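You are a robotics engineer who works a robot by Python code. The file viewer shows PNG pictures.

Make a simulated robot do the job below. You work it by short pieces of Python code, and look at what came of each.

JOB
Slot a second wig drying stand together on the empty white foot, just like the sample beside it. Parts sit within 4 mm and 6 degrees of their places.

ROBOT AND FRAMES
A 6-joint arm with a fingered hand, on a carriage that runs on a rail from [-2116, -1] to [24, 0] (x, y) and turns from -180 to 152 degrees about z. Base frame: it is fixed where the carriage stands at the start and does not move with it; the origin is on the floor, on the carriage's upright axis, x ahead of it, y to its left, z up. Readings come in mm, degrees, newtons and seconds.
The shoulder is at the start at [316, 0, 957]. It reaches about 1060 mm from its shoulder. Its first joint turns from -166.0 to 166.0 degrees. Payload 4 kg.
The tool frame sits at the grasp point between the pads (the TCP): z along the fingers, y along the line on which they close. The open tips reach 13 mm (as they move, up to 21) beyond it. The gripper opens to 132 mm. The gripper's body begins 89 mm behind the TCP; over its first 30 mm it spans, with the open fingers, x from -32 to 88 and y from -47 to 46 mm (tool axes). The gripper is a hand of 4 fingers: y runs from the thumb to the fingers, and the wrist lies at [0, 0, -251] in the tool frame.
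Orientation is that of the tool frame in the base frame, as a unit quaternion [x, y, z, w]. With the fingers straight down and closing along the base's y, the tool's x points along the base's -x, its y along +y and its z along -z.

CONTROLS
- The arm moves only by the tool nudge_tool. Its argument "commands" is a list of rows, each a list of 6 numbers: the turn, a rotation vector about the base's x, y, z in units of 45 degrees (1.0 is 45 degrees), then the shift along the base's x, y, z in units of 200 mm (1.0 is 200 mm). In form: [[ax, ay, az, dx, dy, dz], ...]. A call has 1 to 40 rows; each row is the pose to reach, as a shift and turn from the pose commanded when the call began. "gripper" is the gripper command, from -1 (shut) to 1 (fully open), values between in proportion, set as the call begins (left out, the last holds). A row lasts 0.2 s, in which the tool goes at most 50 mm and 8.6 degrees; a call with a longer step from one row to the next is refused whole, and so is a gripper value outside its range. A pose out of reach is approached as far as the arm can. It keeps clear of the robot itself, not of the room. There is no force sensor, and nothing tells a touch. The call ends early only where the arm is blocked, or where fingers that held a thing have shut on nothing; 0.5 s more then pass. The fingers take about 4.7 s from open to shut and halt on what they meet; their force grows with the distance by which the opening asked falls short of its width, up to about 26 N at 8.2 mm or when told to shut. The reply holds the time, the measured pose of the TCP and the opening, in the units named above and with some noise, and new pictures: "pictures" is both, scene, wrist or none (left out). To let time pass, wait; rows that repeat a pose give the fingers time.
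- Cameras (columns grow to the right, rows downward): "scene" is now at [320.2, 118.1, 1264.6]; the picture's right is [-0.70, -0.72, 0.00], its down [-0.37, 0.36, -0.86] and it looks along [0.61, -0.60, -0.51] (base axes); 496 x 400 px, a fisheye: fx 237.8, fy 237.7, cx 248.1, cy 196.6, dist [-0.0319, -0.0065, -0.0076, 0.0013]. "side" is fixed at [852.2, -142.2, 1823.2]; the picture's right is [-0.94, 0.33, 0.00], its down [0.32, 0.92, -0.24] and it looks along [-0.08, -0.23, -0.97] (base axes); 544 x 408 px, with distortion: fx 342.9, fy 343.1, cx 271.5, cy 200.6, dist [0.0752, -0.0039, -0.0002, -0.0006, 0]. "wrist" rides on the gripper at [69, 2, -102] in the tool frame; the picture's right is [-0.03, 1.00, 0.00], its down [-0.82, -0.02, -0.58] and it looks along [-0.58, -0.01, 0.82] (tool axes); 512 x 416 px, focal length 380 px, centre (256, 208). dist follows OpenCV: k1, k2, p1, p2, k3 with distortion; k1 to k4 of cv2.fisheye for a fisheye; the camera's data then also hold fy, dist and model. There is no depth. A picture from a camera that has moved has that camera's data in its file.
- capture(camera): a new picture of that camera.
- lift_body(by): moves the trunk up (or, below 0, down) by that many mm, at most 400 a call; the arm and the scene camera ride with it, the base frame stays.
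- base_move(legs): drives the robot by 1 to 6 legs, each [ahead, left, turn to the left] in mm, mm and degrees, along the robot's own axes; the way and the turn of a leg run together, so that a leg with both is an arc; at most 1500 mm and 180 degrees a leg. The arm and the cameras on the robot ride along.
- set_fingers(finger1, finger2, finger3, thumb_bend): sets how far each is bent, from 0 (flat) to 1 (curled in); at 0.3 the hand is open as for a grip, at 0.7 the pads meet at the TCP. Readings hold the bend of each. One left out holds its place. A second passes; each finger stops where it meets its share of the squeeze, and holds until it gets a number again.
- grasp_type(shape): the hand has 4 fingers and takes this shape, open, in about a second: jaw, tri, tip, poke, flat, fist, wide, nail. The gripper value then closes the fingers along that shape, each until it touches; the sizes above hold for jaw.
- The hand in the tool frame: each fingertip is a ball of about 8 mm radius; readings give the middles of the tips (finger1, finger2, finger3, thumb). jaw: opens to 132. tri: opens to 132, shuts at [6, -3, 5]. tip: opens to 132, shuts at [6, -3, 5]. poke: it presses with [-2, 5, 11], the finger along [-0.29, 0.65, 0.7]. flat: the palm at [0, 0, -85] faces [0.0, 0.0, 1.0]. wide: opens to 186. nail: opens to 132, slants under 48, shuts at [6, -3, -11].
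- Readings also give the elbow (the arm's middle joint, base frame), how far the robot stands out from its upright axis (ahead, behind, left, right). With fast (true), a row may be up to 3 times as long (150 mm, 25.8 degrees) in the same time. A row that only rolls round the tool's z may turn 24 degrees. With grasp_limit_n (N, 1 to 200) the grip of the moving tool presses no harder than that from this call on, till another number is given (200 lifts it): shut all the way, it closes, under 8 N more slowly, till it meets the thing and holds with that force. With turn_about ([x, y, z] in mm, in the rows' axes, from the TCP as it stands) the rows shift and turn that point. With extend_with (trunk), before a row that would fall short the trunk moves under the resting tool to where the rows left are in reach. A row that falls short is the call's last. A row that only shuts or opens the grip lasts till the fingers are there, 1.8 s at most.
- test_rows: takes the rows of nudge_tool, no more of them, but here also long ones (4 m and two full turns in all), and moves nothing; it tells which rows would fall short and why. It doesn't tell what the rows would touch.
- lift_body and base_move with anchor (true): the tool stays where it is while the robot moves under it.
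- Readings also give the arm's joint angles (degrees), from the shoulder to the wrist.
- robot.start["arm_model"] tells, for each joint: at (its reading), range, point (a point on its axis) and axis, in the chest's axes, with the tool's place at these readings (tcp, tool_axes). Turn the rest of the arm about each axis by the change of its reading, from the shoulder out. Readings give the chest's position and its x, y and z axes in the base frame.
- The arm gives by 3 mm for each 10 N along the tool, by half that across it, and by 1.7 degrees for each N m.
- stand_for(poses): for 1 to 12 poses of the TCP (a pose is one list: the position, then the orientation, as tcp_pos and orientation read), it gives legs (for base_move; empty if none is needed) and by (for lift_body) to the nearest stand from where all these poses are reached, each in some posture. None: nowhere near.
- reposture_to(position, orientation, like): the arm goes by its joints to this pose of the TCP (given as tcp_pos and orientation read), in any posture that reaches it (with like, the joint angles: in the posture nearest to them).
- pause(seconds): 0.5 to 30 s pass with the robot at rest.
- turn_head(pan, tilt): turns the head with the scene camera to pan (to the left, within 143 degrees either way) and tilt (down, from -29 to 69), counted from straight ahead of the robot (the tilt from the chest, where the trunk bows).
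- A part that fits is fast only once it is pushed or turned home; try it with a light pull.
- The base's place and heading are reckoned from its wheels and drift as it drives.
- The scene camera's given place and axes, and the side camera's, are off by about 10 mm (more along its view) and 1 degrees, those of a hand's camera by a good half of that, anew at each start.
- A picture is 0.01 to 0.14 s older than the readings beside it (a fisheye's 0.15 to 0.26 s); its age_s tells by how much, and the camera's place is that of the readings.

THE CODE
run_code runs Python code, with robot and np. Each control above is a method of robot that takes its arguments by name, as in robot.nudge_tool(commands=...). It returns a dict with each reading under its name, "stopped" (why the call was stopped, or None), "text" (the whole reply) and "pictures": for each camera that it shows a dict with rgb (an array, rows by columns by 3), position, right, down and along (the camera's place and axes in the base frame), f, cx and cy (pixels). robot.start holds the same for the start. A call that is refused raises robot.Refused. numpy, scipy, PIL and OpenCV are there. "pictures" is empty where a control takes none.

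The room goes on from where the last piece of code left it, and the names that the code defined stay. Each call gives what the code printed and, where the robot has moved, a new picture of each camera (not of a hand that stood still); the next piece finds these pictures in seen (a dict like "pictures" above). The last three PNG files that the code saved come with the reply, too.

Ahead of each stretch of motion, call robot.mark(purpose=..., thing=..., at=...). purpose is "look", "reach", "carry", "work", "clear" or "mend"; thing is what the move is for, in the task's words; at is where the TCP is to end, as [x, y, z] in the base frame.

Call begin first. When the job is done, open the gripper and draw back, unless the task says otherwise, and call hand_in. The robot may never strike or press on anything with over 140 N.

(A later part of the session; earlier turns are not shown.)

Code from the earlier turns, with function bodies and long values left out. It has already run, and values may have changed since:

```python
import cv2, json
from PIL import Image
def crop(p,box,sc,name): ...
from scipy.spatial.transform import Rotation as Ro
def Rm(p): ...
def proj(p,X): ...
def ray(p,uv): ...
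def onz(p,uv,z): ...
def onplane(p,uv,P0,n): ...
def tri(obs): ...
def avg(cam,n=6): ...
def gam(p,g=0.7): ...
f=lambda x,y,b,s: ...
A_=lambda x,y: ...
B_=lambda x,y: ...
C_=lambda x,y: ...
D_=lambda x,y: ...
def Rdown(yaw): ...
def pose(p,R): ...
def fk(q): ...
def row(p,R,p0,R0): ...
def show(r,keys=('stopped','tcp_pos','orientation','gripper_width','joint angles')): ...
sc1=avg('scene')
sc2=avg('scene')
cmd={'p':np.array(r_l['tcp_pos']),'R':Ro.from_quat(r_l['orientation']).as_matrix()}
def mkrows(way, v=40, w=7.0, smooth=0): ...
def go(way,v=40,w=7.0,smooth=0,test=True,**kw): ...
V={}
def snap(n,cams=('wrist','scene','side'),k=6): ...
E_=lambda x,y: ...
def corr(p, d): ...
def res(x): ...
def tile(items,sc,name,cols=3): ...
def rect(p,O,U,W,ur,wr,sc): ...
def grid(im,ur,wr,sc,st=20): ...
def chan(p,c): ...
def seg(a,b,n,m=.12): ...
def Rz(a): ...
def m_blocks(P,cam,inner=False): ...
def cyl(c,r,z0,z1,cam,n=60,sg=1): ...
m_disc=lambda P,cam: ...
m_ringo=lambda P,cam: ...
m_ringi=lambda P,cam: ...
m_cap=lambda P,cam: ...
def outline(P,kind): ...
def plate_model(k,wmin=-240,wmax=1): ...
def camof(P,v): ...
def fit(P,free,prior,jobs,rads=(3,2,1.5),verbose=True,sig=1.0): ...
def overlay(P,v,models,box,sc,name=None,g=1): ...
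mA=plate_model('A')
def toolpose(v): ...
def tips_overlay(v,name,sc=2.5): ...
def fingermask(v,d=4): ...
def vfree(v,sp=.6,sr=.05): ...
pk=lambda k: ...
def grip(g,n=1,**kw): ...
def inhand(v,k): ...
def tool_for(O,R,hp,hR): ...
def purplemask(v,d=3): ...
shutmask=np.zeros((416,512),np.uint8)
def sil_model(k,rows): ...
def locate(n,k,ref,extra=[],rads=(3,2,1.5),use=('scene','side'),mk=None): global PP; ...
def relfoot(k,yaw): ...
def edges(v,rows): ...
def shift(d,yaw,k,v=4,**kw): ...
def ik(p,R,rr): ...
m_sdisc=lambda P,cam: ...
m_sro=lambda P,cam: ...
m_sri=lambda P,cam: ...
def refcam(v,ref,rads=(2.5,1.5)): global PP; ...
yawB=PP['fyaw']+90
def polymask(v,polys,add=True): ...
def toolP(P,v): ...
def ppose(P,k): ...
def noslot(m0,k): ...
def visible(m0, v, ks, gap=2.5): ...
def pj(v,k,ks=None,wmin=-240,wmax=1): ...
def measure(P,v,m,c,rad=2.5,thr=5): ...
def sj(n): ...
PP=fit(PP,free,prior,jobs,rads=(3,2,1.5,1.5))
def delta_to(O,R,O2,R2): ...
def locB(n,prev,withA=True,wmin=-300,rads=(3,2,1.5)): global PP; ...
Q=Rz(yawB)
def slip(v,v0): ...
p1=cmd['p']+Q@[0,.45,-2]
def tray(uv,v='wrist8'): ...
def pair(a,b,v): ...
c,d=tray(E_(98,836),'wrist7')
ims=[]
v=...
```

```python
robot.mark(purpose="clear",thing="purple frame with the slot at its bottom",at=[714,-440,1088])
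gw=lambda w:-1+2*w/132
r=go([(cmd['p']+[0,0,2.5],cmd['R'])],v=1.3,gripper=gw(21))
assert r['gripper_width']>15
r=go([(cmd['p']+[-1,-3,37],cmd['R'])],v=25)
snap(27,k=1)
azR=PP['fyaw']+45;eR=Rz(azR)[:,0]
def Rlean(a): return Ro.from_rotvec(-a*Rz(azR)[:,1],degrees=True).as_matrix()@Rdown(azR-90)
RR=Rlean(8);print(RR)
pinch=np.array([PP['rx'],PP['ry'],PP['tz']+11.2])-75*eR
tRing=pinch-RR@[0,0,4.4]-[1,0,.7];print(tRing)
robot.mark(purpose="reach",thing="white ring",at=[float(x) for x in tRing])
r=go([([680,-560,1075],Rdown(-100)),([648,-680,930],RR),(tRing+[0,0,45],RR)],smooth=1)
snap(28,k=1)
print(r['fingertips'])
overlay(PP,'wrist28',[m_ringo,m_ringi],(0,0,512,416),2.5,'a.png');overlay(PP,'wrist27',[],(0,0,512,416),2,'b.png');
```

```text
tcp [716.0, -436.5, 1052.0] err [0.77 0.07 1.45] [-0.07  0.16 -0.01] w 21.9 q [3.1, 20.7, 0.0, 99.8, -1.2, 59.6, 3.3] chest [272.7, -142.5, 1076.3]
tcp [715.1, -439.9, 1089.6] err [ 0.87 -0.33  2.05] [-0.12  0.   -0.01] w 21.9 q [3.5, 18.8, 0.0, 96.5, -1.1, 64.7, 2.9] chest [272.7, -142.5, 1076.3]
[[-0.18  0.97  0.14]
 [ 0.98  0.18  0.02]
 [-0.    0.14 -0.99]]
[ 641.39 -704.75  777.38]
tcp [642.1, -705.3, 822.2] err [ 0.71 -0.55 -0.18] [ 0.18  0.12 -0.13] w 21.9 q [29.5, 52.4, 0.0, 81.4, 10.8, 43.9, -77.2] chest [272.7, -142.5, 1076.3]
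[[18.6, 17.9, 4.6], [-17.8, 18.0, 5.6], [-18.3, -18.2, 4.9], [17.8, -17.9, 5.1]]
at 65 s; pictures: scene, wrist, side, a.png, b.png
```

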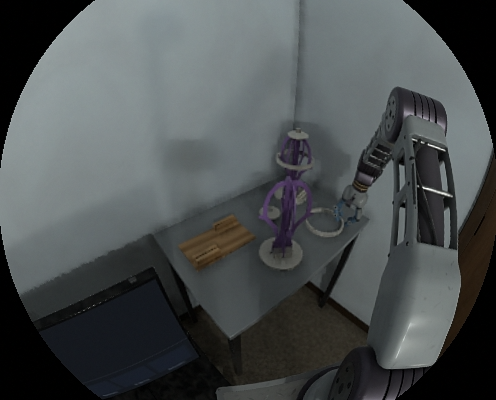

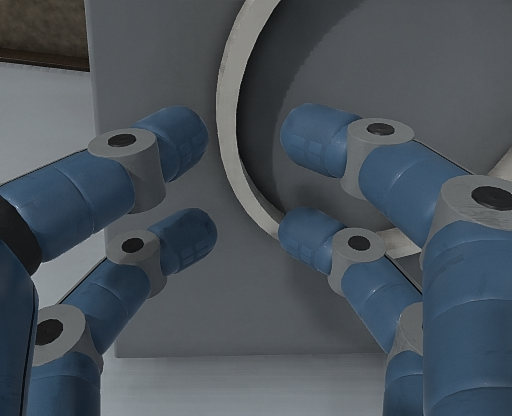

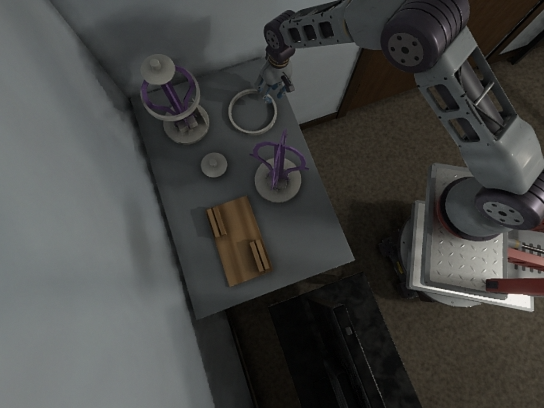

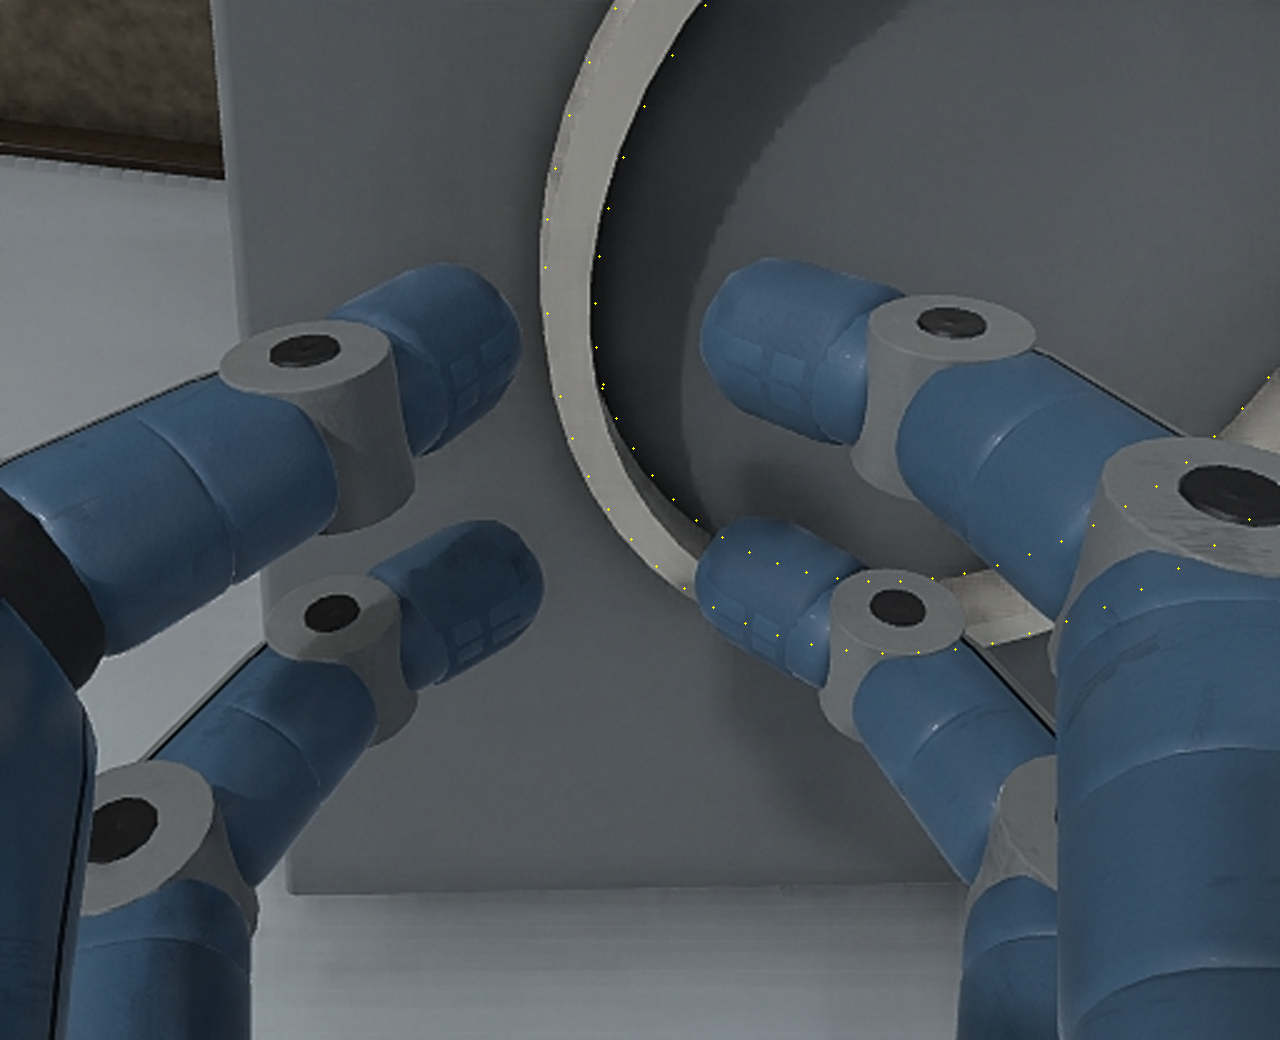

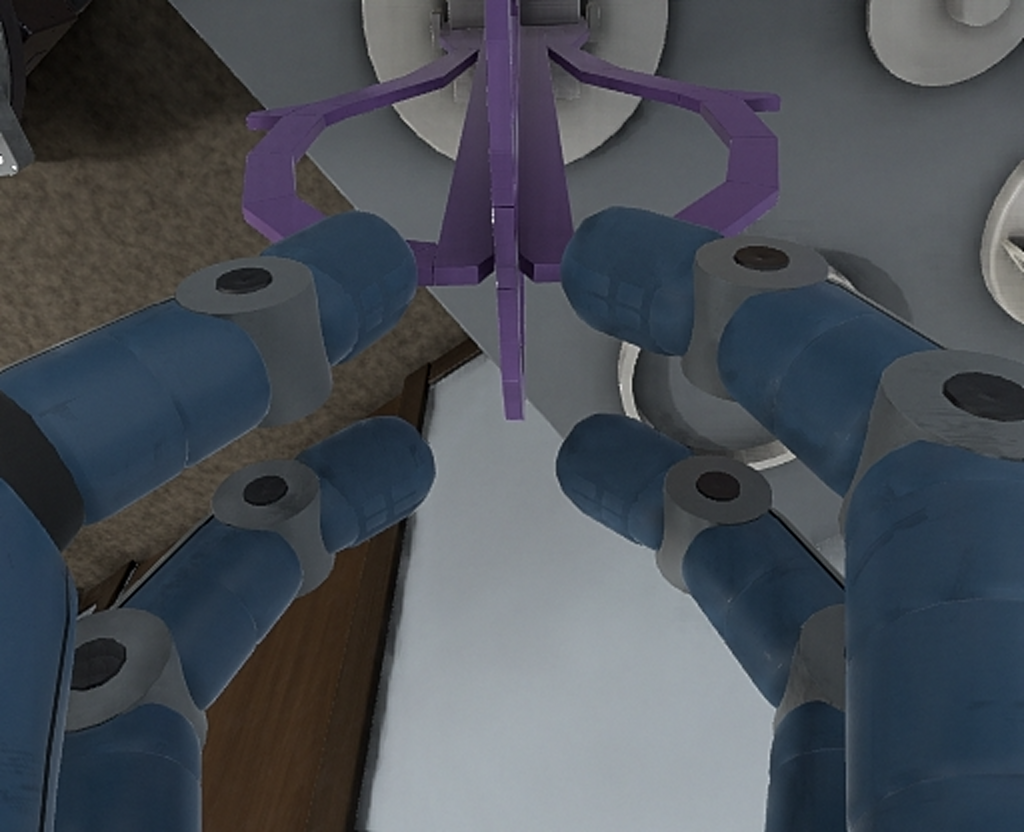

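```python
r=go([(tRing+[-.3,0,.5],RR)],v=16)
snap(29,('wrist',),k=1)
r=grip(-1,grasp_limit_n=20)
snap(30,k=1)
tile([(V[v]['rgb'],(100,0,420,330)) for v in('wrist29','wrist30')],2,'b.png',2)
```

```text
tcp [641.0, -704.5, 778.9] err [-0.09  0.25  1.02] [ 0.1   0.04 -0.13] w 21.9 q [29.6, 56.3, 0.0, 81.2, 11.6, 40.3, -78.3] chest [272.7, -142.6, 1076.3]
None 67.9 [640.9, -704.4, 779.0] 4.9 [[17.0, 10.4, 3.5], [-18.0, 8.8, 5.1], [-17.6, -8.2, 4.4], [19.0, -7.9, 3.7]] [0.69, 0.7, 0.7, 0.69]
at 68 s; pictures: scene, wrist, side, b.png
```

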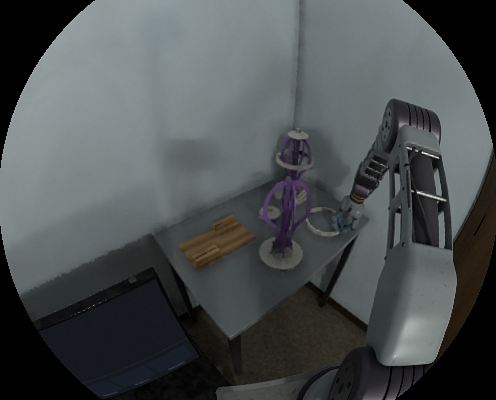

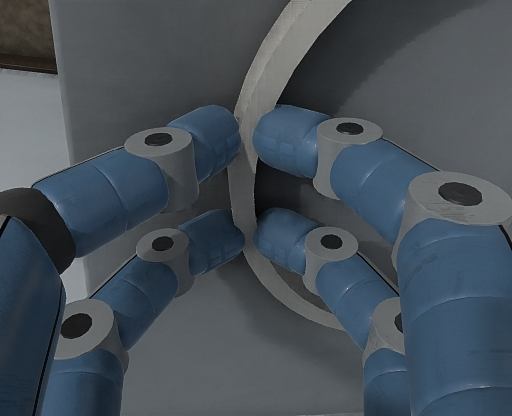

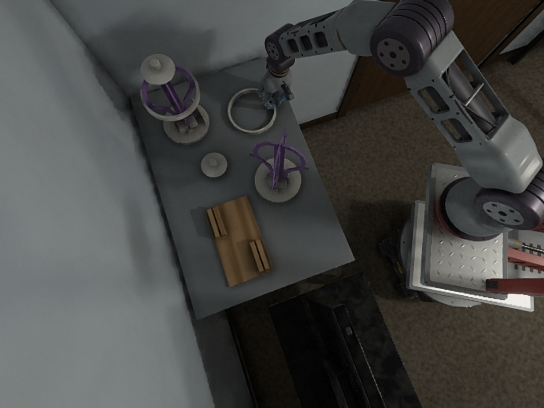

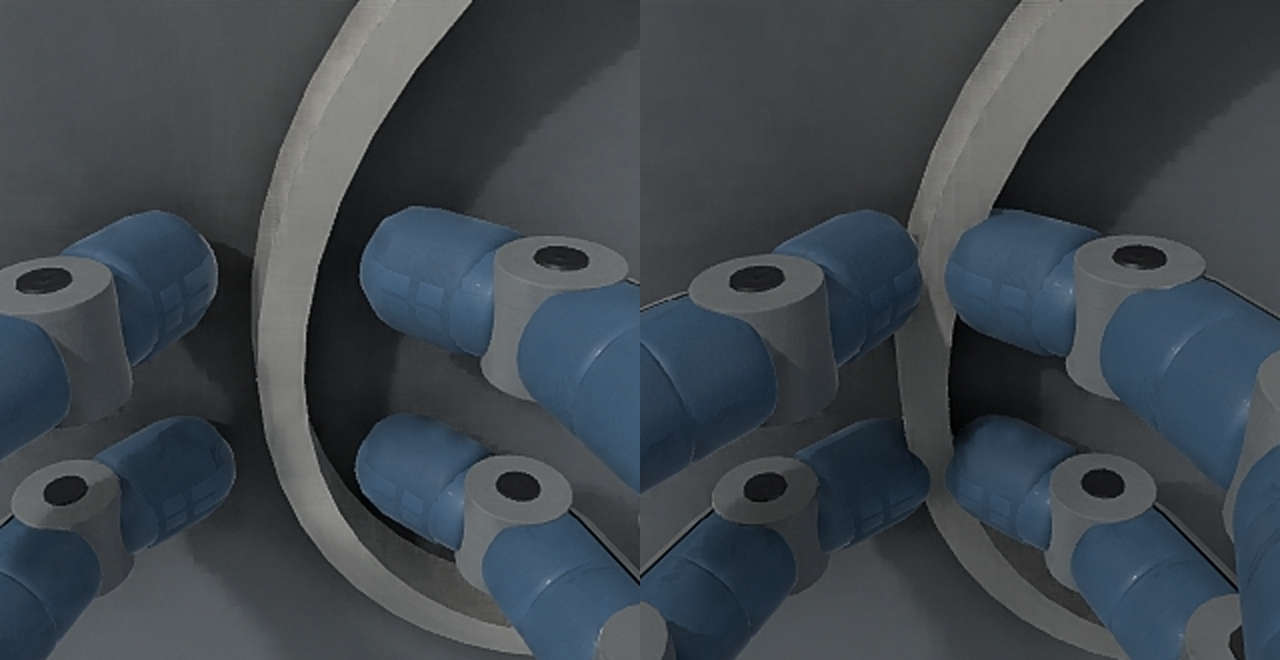

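```python
d=np.array([PP['fx']-PP['rx'],PP['fy']-PP['ry'],0]);pg=cmd['p'].copy()
robot.mark(purpose="carry",thing="white ring",at=[float(x) for x in pg+d+[0,0,177.5]])
r=go([(pg+[0,0,60],RR),(pg+d*.25+[0,0,335],RR),(pg+d*.9+[0,0,335],RR),(pg+d+[0,0,308],RR)],v=30,smooth=1)
snap(31,k=1)
def ringm(k,inner):
    def m(P,cam):
        R=Ro.from_rotvec([P[k+'a'],P[k+'b'],0],degrees=True).as_matrix();O=np.array([P[k+'x'],P[k+'y'],P[k+'z']])
        X,T,N=cyl((0,0),P['ri'] if inner else P['ro'],0,16,(cam-O)@R,90,-1 if inner else 1)
        return X@R.T+O,T@R.T,N@R.T
    return m
PP.update(Rx=PP['fx'],Ry=PP['fy'],Rz=PP['tz']+308,Ra=0,Rb=0);mRo,mRi=ringm('R',0),ringm('R',1)
overlay(PP,'wrist31',[mRo,mRi],(0,0,512,416),2,'a.png');overlay(PP,'scene31',[mRo,mRi],(240,120,360,230),8,'b.png',.7);overlay(PP,'side31',[mRo,mRi],(225,85,345,205),8,'c.png',.7);
```

```text
tcp [644.6, -452.3, 1087.2] err [ 1.52 -0.03  1.32] [-0.07  0.18 -0.14] w 5.0 q [13.1, 10.1, 0.0, 109.5, 7.6, 55.8, -57.1] chest [272.7, -142.6, 1076.3]
at 73 s; pictures: scene, wrist, side, a.png, b.png, c.png
```

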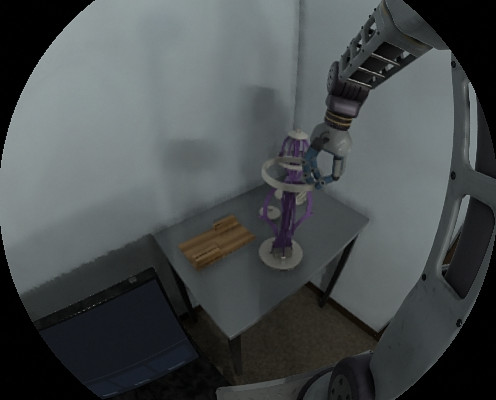

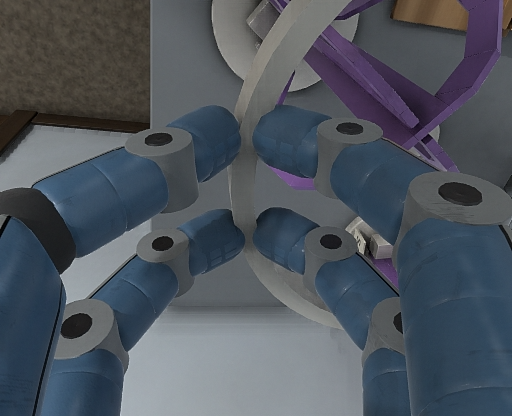

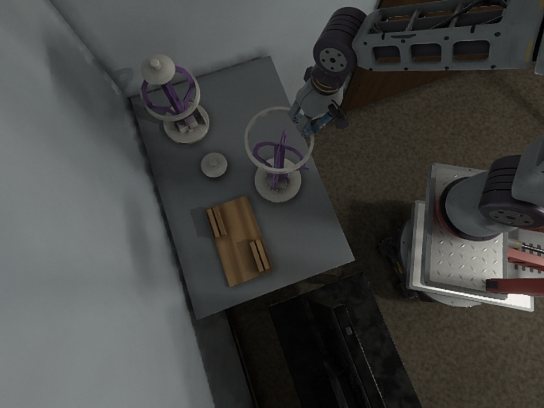

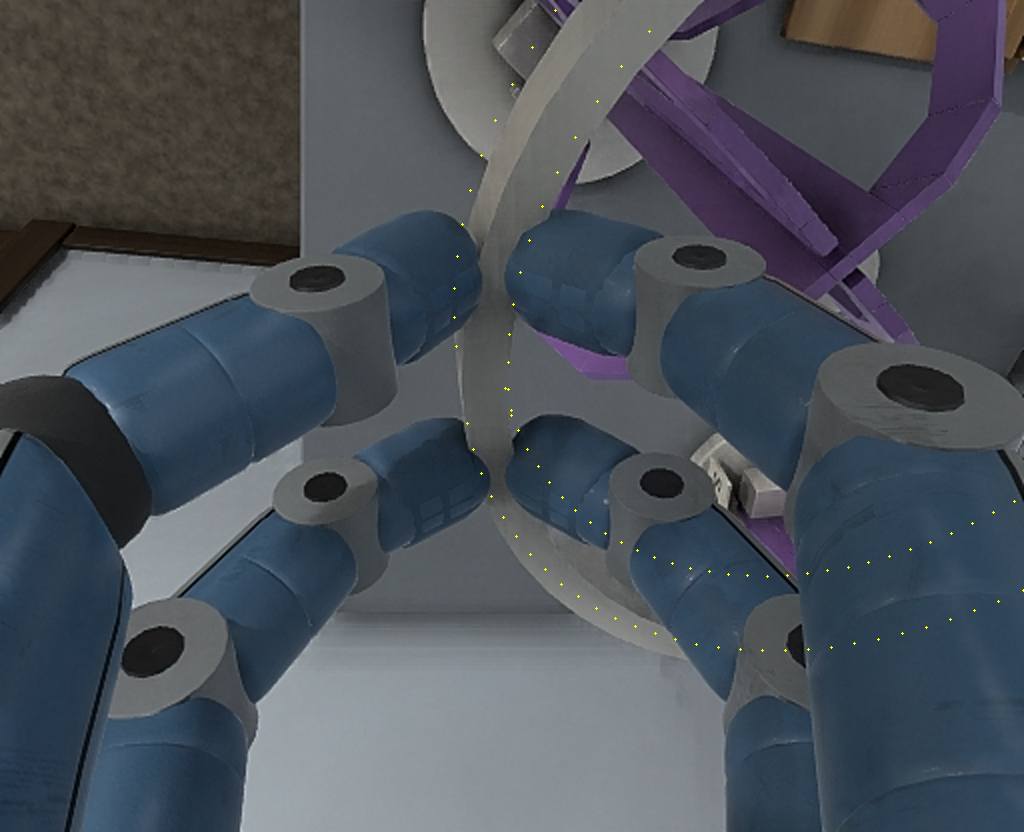

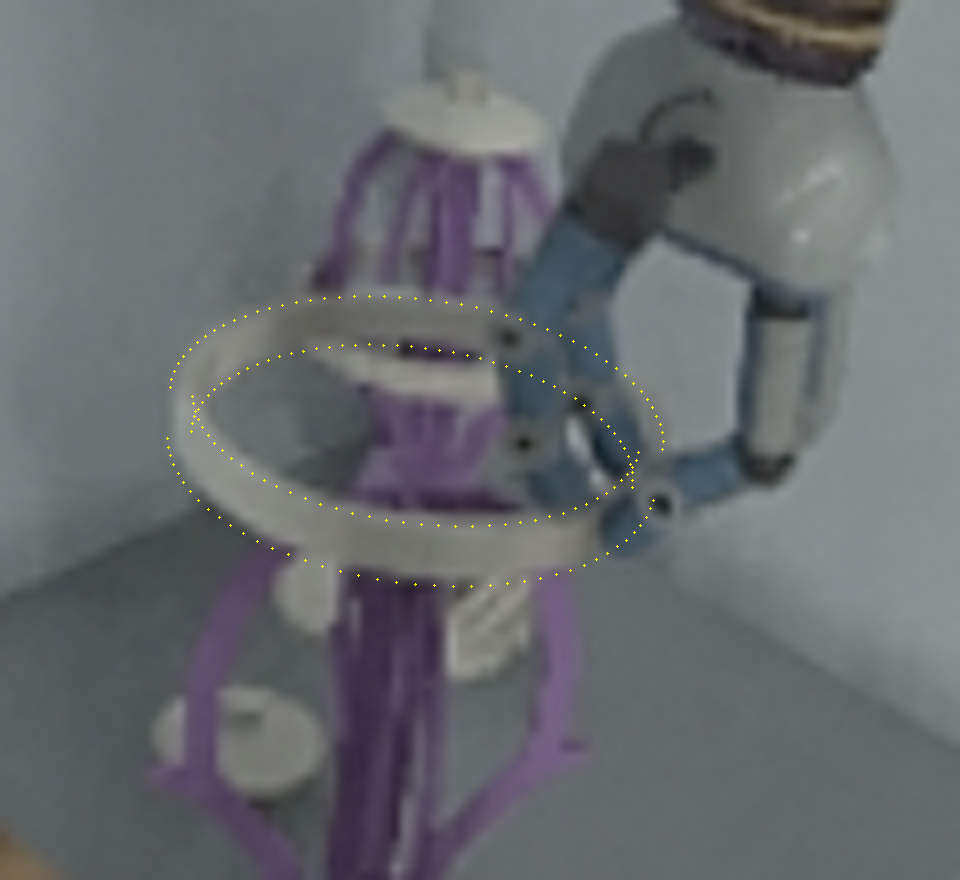

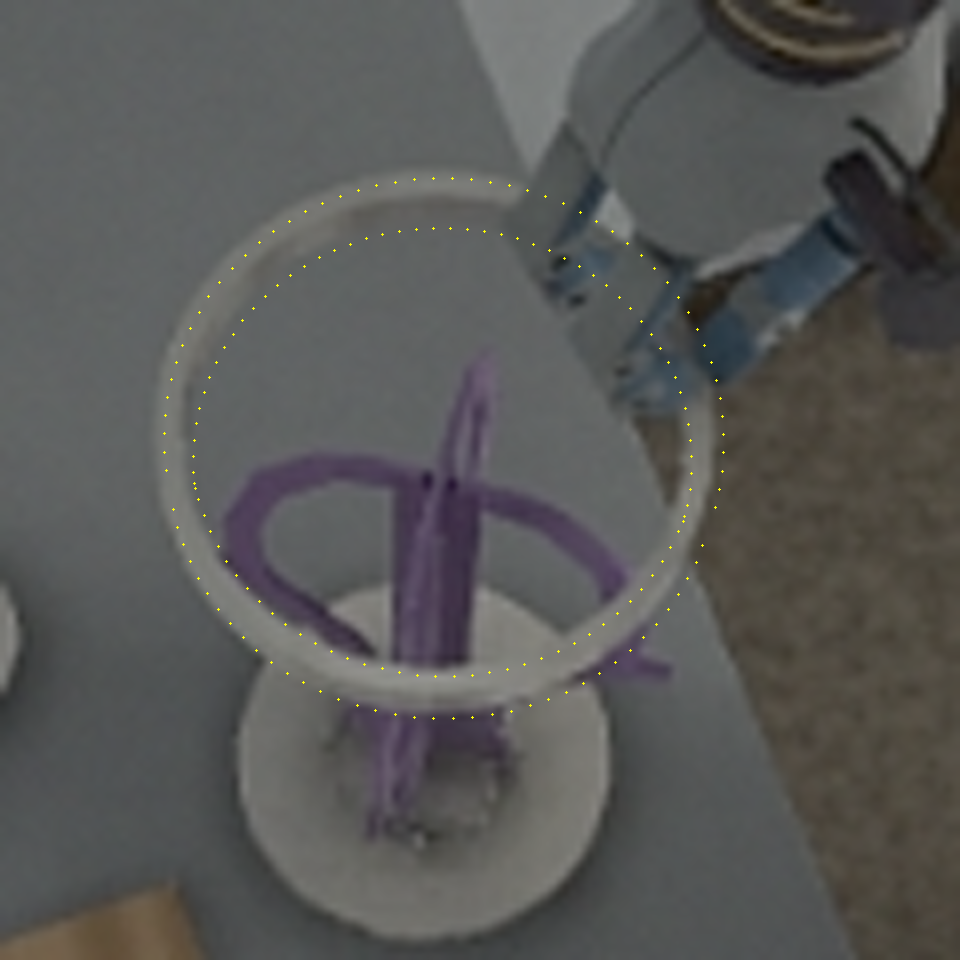

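```python
PP.update(Bx=PP['Ax'],By=PP['Ay'],Bz=1053.5,Byaw=yawB,Blean=0,Broll=0)
prior={k+a:(PP[k+a],s_) for k in 'AB' for a,s_ in(('z',.5),('roll',.1),('lean',.1),('yaw',.3),('x',2),('y',2))}
PP=fit(PP,list(prior),prior,[pj(v,k,['A','B']) for v in('scene28','side28') for k in 'AB'],rads=(2,1.5))
w='wrist31';V[w]['mask']=shutmask.copy();polymask(w,[[(225,105),(285,0),(360,0),(280,105)]]);pr=vfree(w,.8,.1)
PP=fit(PP,list(pr),pr,[(w,m_disc,'L'),pj(w,'A',['A','B']),pj(w,'B',['A','B'])],rads=(4,2,1.5))
fingermask(w,4);fingermask('scene31',2);fingermask('side31',2)
PP.update(Rx=PP['fx']+1.5,Ry=PP['fy']-1,Rz=PP['tz']+310)
rk=['Rx','Ry','Rz','Ra','Rb']
PP=fit(PP,rk,{},[(v,m,'W',1.5) for v in(w,'scene31','side31') for m in(mRo,mRi)]+[(v,m,'L',4) for v in(w,'scene31','side31') for m in(mRo,mRi)],rads=(6,3,2,1.5))
overlay(PP,'wrist31',[mRo,mRi,mA],(0,0,512,416),2,'a.png');overlay(PP,'side31',[mRo,mRi],(225,85,345,205),8,'c.png',.7);
def solid(k):
    o,i=[np.array(a) for a in outline(PP,k)];M=np.zeros((290,200),np.uint8)
    for poly,val in((o,1),(o*[-1,1],1),(i,0),(i*[-1,1],0)): cv2.fillPoly(M,[np.round(poly*[1,-1]+[100,0]).astype(np.int32)],val)
    w_,u_=np.nonzero(M);O,R=ppose(PP,k);return np.c_[u_-100,0*u_,-w_]@R.T+O
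from scipy.spatial import cKDTree
tree=cKDTree(np.r_[solid('A'),solid('B')])
def clear(p,Rt,yt):
    ym=37.5+(yt-6.5)*.53;pts=[]
    for x in(-18,18):
        ch=[(x,yt,4.5),(x,yt+15,-11),(x,ym,-44),(x,34,-92),(x*1.15,36,-100)]
        for a,b in zip(ch[:-1],ch[1:]): pts.append(seg(a,b,15,0)[0])
    return tree.query(np.vstack(pts)@Rt.T+p)[0].min()-2-10
OR=np.array([PP['Rx'],PP['Ry'],PP['Rz']]);RRg=Ro.from_rotvec([PP['Ra'],PP['Rb'],0],degrees=True).as_matrix()
C0=np.array([(PP['Ax']+PP['Bx'])/2,(PP['Ay']+PP['By'])/2]);print(C0)
tp,tR=delta_to(OR,RRg,[C0[0],C0[1],940],np.eye(3));print(tp,np.degrees(np.arccos(-tR[2,2])))
off=toolP(PP,w)[0]-cmd['p'];print(off)
for yt in(10,16): print([round(clear(tp+off+[0,0,h],tR,yt),1) for h in range(0,130,10)])
```

```text
Az=1053.63(0.48) Aroll=-0.00(0.10) Alean=-0.06(0.09) Ayaw=145.41(0.23) Ax=718.59(0.32) Ay=-439.18(0.38) Bz=1053.34(0.41) Broll=-0.01(0.10) Blean=0.01(0.10) Byaw=55.21(0.25) Bx=718.69(0.39) By=-439.66(0.48)
[('scene28', 34, -0.22, 0.26), ('scene28', 159, -0.02, 0.13), ('side28', 199, -0.01, 0.14), ('side28', 40, -0.15, 0.26)]
wrist31_0=0.22(0.42) wrist31_1=-0.68(0.34) wrist31_2=1.32(0.55) wrist31_3=-0.00(0.07) wrist31_4=0.09(0.08) wrist31_5=0.06(0.09)
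[('wrist31', 19, -0.11, 0.24), ('wrist31', 1, -0.07, 0.07), ('wrist31', 60, -0.18, 0.32)]
Rx=719.73(0.09) Ry=-441.97(0.23) Rz=1071.47(0.31) Ra=-0.20(0.18) Rb=-0.19(0.21)
[('wrist31', 18, -0.05, 0.17), ('wrist31', 12, 0.16, 0.31), ('scene31', 62, -0.01, 0.28), ('scene31', 59, -0.24, 0.31), ('side31', 60, -0.02, 0.26), ('side31', 60, -0.11, 0.24), ('wrist31', 17, -0.02, 0.11), ('wrist31', 6, 0.36, 0.47), ('scene31', 57, 0.15, 0.21), ('scene31', 62, -0.19, 0.29), ('side31', 83, 0.12, 0.32), ('side31', 59, 0.13, 0.33)]
[ 718.64 -439.42]
[ 642.04 -449.78  954.62] 7.85527911967789
[ 1.23 -0.42  0.69]
[np.float64(5.8), np.float64(4.5), np.float64(4.0), np.float64(4.0), np.float64(4.2), np.float64(6.0), np.float64(8.4), np.float64(10.9), np.float64(13.4), np.float64(16.8), np.float64(22.2), np.float64(28.0), np.float64(33.8)]
[np.float64(4.5), np.float64(2.7), np.float64(1.8), np.float64(1.8), np.float64(1.8), np.float64(3.1), np.float64(4.8), np.float64(6.5), np.float64(8.3), np.float64(12.4), np.float64(18.0), np.float64(23.8), np.float64(29.7)]
at 73 s; pictures: a.png, c.png
```

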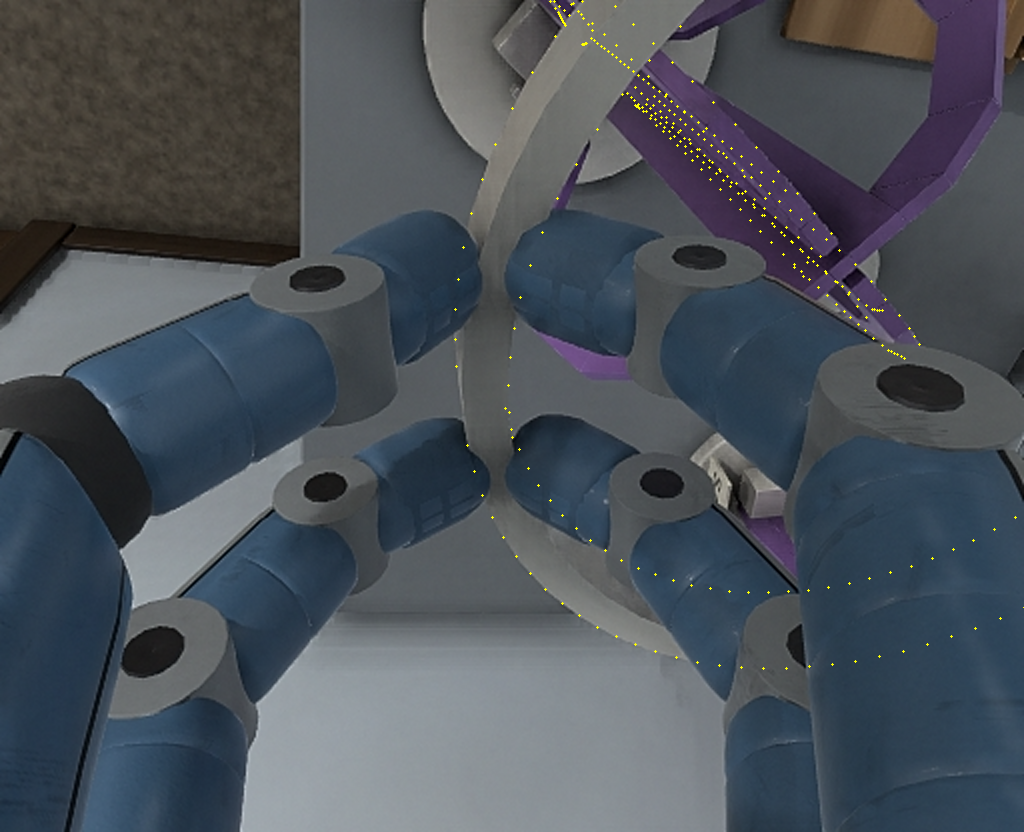

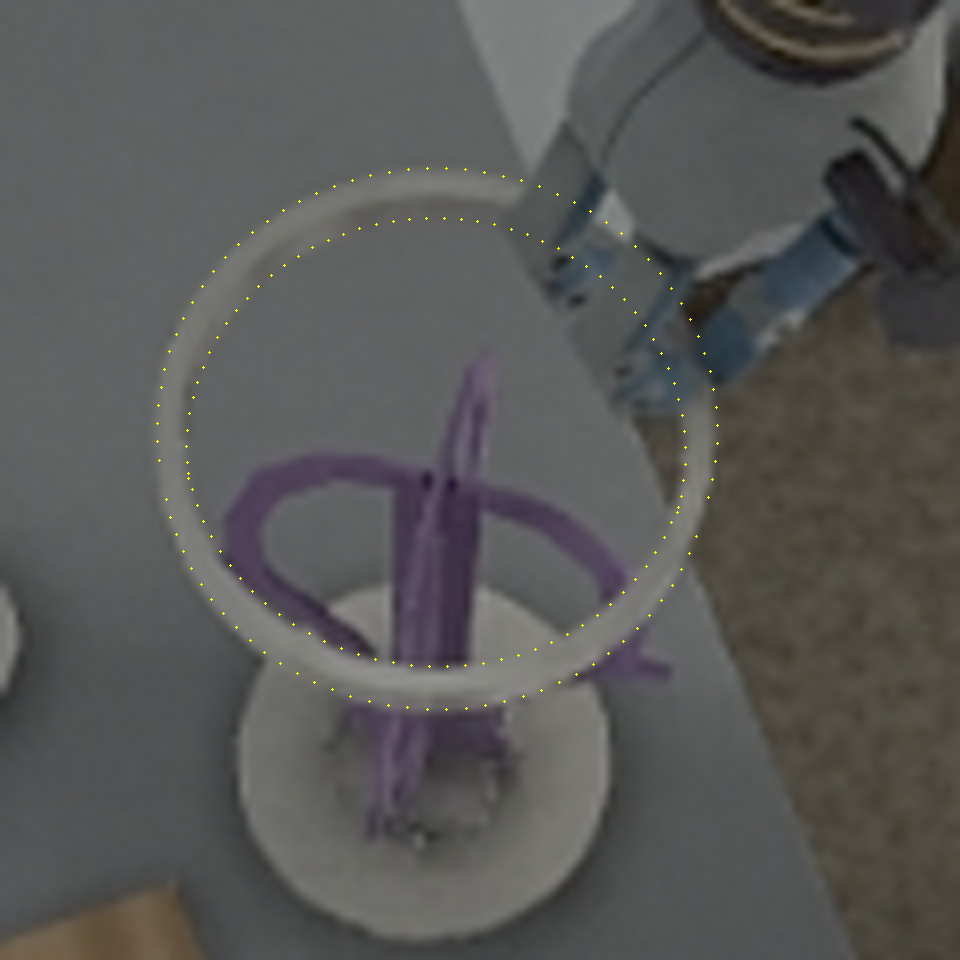

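```python
tp,tR=cmd['p']+np.r_[C0,940]-OR,cmd['R']
r=go([(tp+[0,0,105],tR),(tp+[0,0,43],tR)],v=14,smooth=.5)
def locR(n):
    global PP
    w='wrist%d'%n;V[w]['mask']=shutmask.copy();polymask(w,[[(225,105),(285,0),(360,0),(280,105)]]);pr=vfree(w,.7,.08)
    PP=fit(PP,list(pr),pr,[(w,m_disc,'L'),pj(w,'A',['A','B']),pj(w,'B',['A','B'])],rads=(4,2,1.5))
    vs=[w,'scene%d'%n,'side%d'%n]
    for v in vs: fingermask(v,3)
    PP=fit(PP,rk,{},[(v,m,c,t) for v in vs for m in(mRo,mRi) for c,t in(('W',1.5),('L',4))],rads=(5,3,2,1.5))
snap(32,k=1);PP.update(Rx=C0[0],Ry=C0[1],Rz=983);locR(32)
overlay(PP,'scene32',[],(240,130,360,270),7,'b.png',.7);overlay(PP,'side32',[mRo,mRi],(225,85,345,205),8,'c.png',.7);
```

```text
tcp [641.6, -449.7, 997.3] err [-0.4   0.03 -0.11] [-0.08  0.18 -0.06] w 4.6 q [13.1, 16.0, 0.0, 116.8, 9.3, 42.9, -59.6] chest [272.7, -142.6, 1076.2]
wrist32_0=0.18(0.36) wrist32_1=1.29(0.36) wrist32_2=0.81(0.61) wrist32_3=-0.07(0.07) wrist32_4=0.01(0.07) wrist32_5=0.04(0.08)
[('wrist32', 12, -0.63, 0.63), ('wrist32', 45, -0.02, 0.21)]
Rx=718.40(0.12) Ry=-439.44(0.30) Rz=985.00(0.47) Ra=0.34(0.22) Rb=-0.63(0.30)
[('wrist32', 18, -0.09, 0.24), ('wrist32', 17, -0.01, 0.16), ('wrist32', 9, 0.13, 0.36), ('wrist32', 8, 0.19, 0.38), ('scene32', 48, 0.1, 0.39), ('scene32', 62, -0.08, 0.2), ('scene32', 52, -0.07, 0.41), ('scene32', 49, -0.09, 0.27), ('side32', 51, -0.04, 0.29), ('side32', 69, 0.18, 0.4), ('side32', 60, -0.07, 0.48), ('side32', 48, 0.27, 0.39)]
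at 75 s; pictures: scene, wrist, side, b.png, c.png
```

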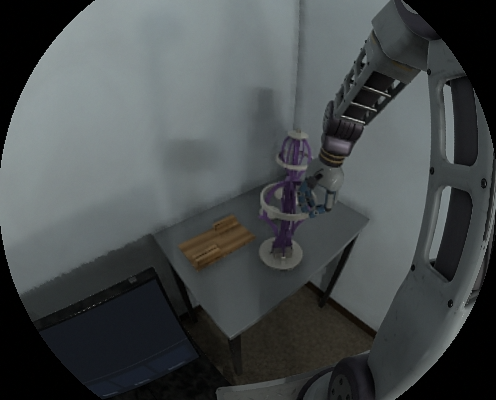

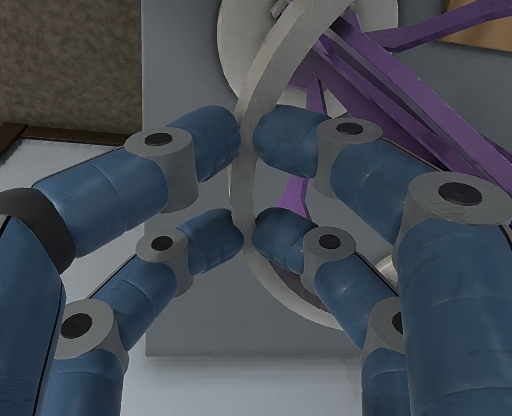

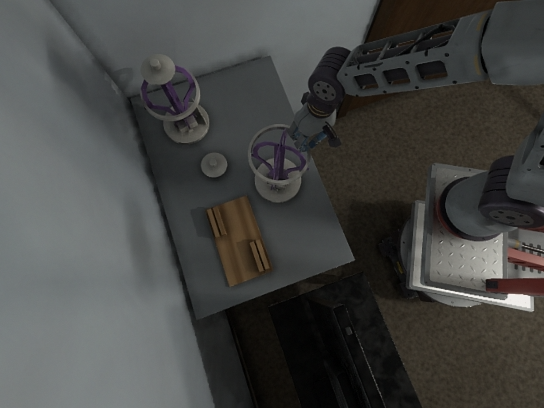

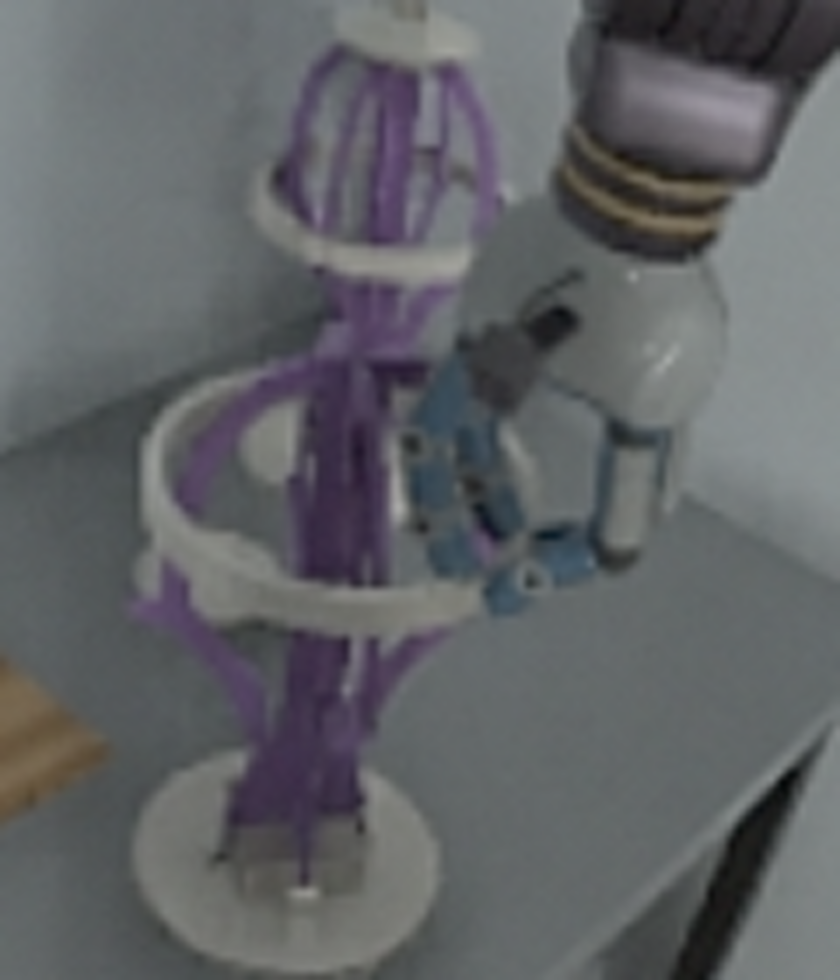

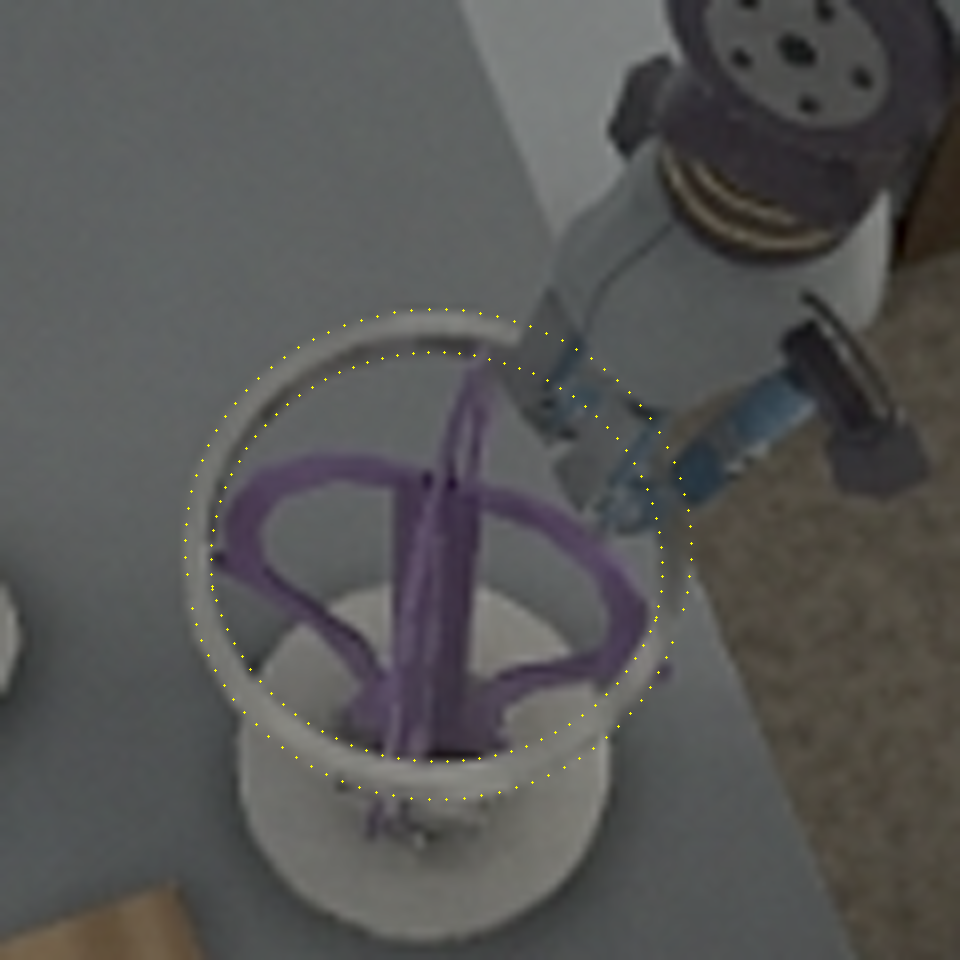

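```python
r=go([(cmd['p']+[0,0,-43.8],cmd['R'])],v=7)
snap(33,k=1);PP.update(Rz=940.5);locR(33)
overlay(PP,'scene33',[],(240,130,360,270),7,'b.png',.7);overlay(PP,'side33',[mRo,mRi],(225,85,345,205),8,'c.png',.7);
```

```text
tcp [642.1, -449.2, 955.3] err [0.1  0.53 1.69] [-0.08  0.18 -0.06] w 4.6 q [13.1, 19.8, 0.0, 119.3, 10.6, 36.7, -61.3] chest [272.7, -142.6, 1076.3]
wrist33_0=-0.42(0.32) wrist33_1=0.44(0.29) wrist33_2=0.31(0.45) wrist33_3=0.00(0.06) wrist33_4=-0.01(0.06) wrist33_5=0.00(0.08)
[('wrist33', 12, -0.01, 0.17), ('wrist33', 3, -0.06, 0.06), ('wrist33', 16, 0.05, 0.2)]
Rx=718.82(0.11) Ry=-440.37(0.31) Rz=939.66(0.55) Ra=-0.14(0.25) Rb=-0.74(0.36)
[('wrist33', 16, -0.05, 0.19), ('wrist33', 16, 0.0, 0.17), ('wrist33', 7, 0.24, 0.51), ('wrist33', 8, -0.19, 0.35), ('scene33', 51, -0.18, 0.34), ('scene33', 46, -0.08, 0.18), ('scene33', 59, -0.07, 0.4), ('scene33', 47, 0.03, 0.22), ('side33', 41, -0.14, 0.17), ('side33', 61, 0.15, 0.18), ('side33', 48, 0.17, 0.34), ('side33', 61, 0.01, 0.13)]
at 77 s; pictures: scene, wrist, side, b.png, c.png
```

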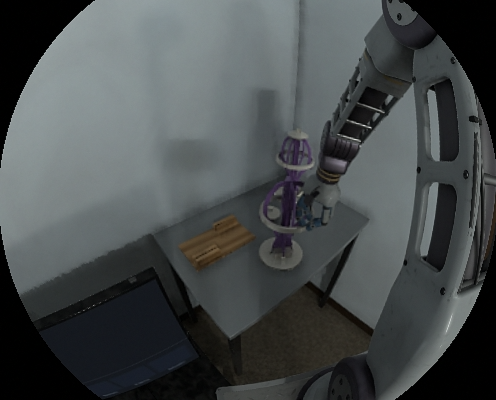

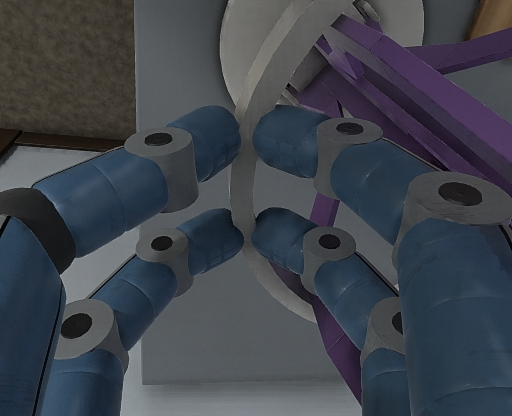

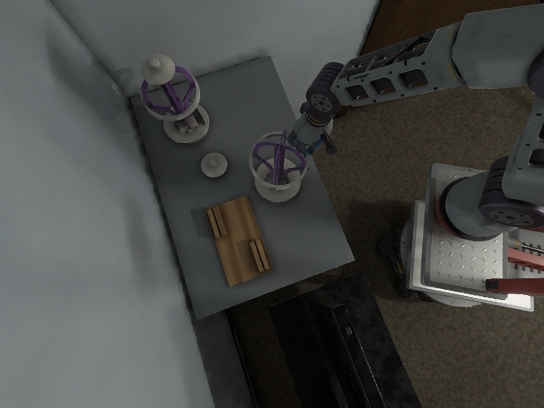

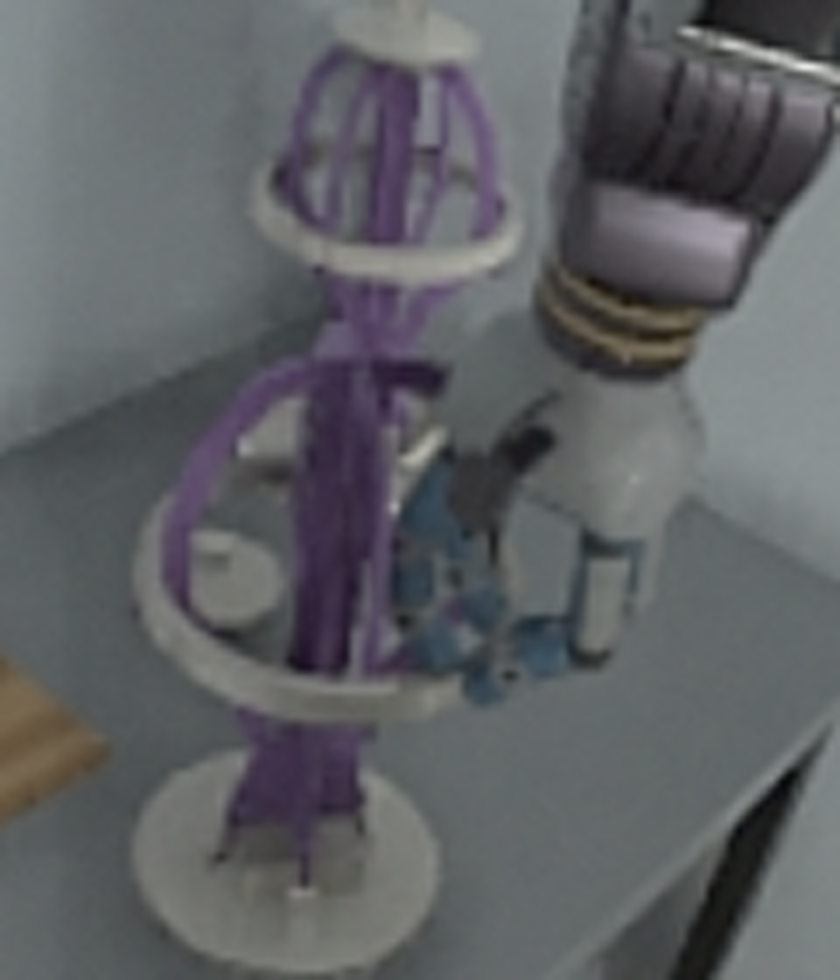

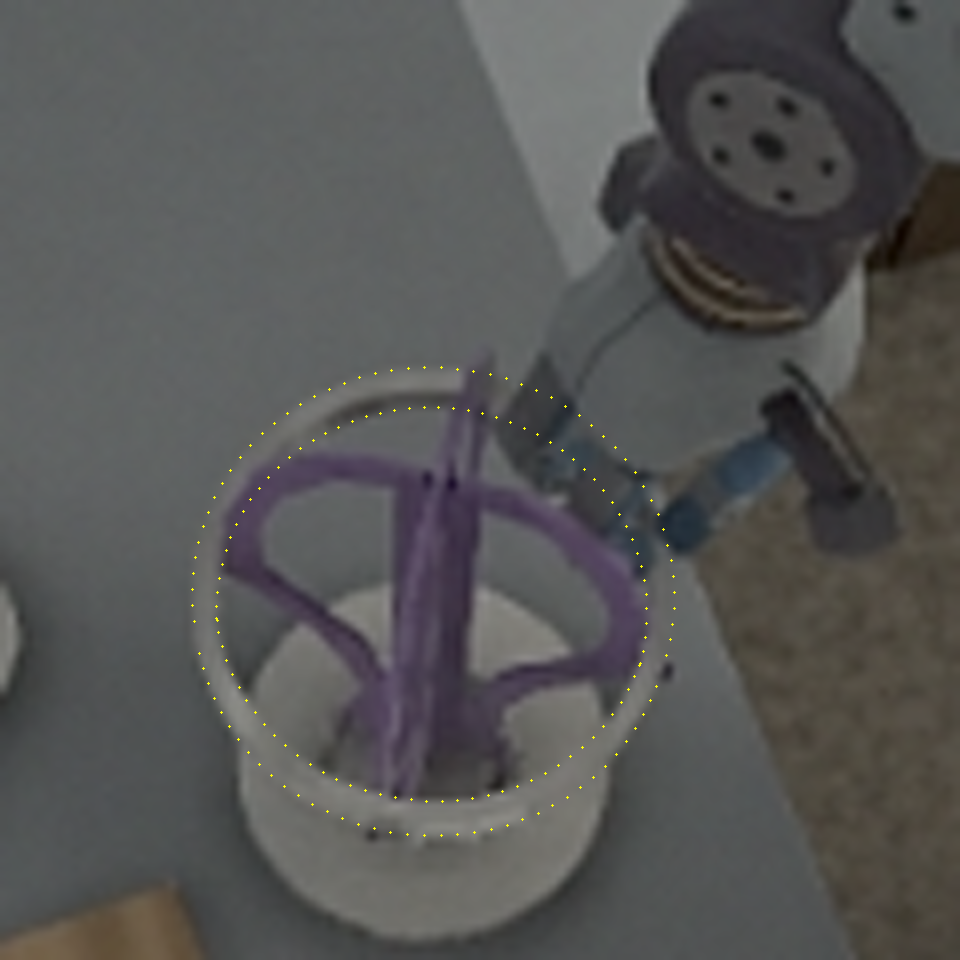

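```python
PP.update(kx=PP['sx'],ky=PP['sy'],kz=1056)
m_scap=lambda P,cam:cyl((P['kx'],P['ky']),P['cr'],P['kz'],P['kz']+1,cam,40)
PP=fit(PP,['kx','ky','kz'],{},[(v,m_scap,c,t) for v in('scene3','scene28','side3','side28') for c,t in(('W',1.5),('L',4))],rads=(3,2,1.5))
V['scene1']=sc1;V['scene2']=sc2
its=[]
def st(im,b):
    c=im[max(b[1],0):b[3],max(b[0],0):b[2]];lo,hi=np.percentile(c,.5),np.percentile(c,99.5);return 255*np.clip((im-lo)/(hi-lo),0,1)**.7
for v in('wrist0','wrist1','wrist2','wrist17','scene0','scene1'):
    u=np.round(proj(V[v],[896,-554,778])[0]).astype(int);b=(u[0]-30,u[1]-25,u[0]+30,u[1]+25);its.append((st(V[v]['rgb'],b),b))
tile(its,8,'a.png')
its=[]
for v in('scene0','scene1','scene2','scene19','scene28','scene33'):
    u=np.round(proj(V[v],[938,-729,1045])[0]).astype(int);b=(u[0]-18,u[1]-14,u[0]+18,u[1]+18);its.append((st(V[v]['rgb'],b),b))
tile(its,13,'b.png')
```

```text
kx=937.43(0.39) ky=-728.81(0.77) kz=1055.42(0.83)
[('scene3', 36, -0.22, 0.4), ('scene3', 29, 0.23, 0.51), ('scene28', 35, -0.26, 0.39), ('scene28', 40, -0.19, 0.45), ('side3', 39, -0.16, 0.23), ('side3', 18, -0.09, 0.17), ('side28', 39, -0.01, 0.23), ('side28', 39, -0.18, 0.19)]
at 77 s; pictures: a.png, b.png
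```

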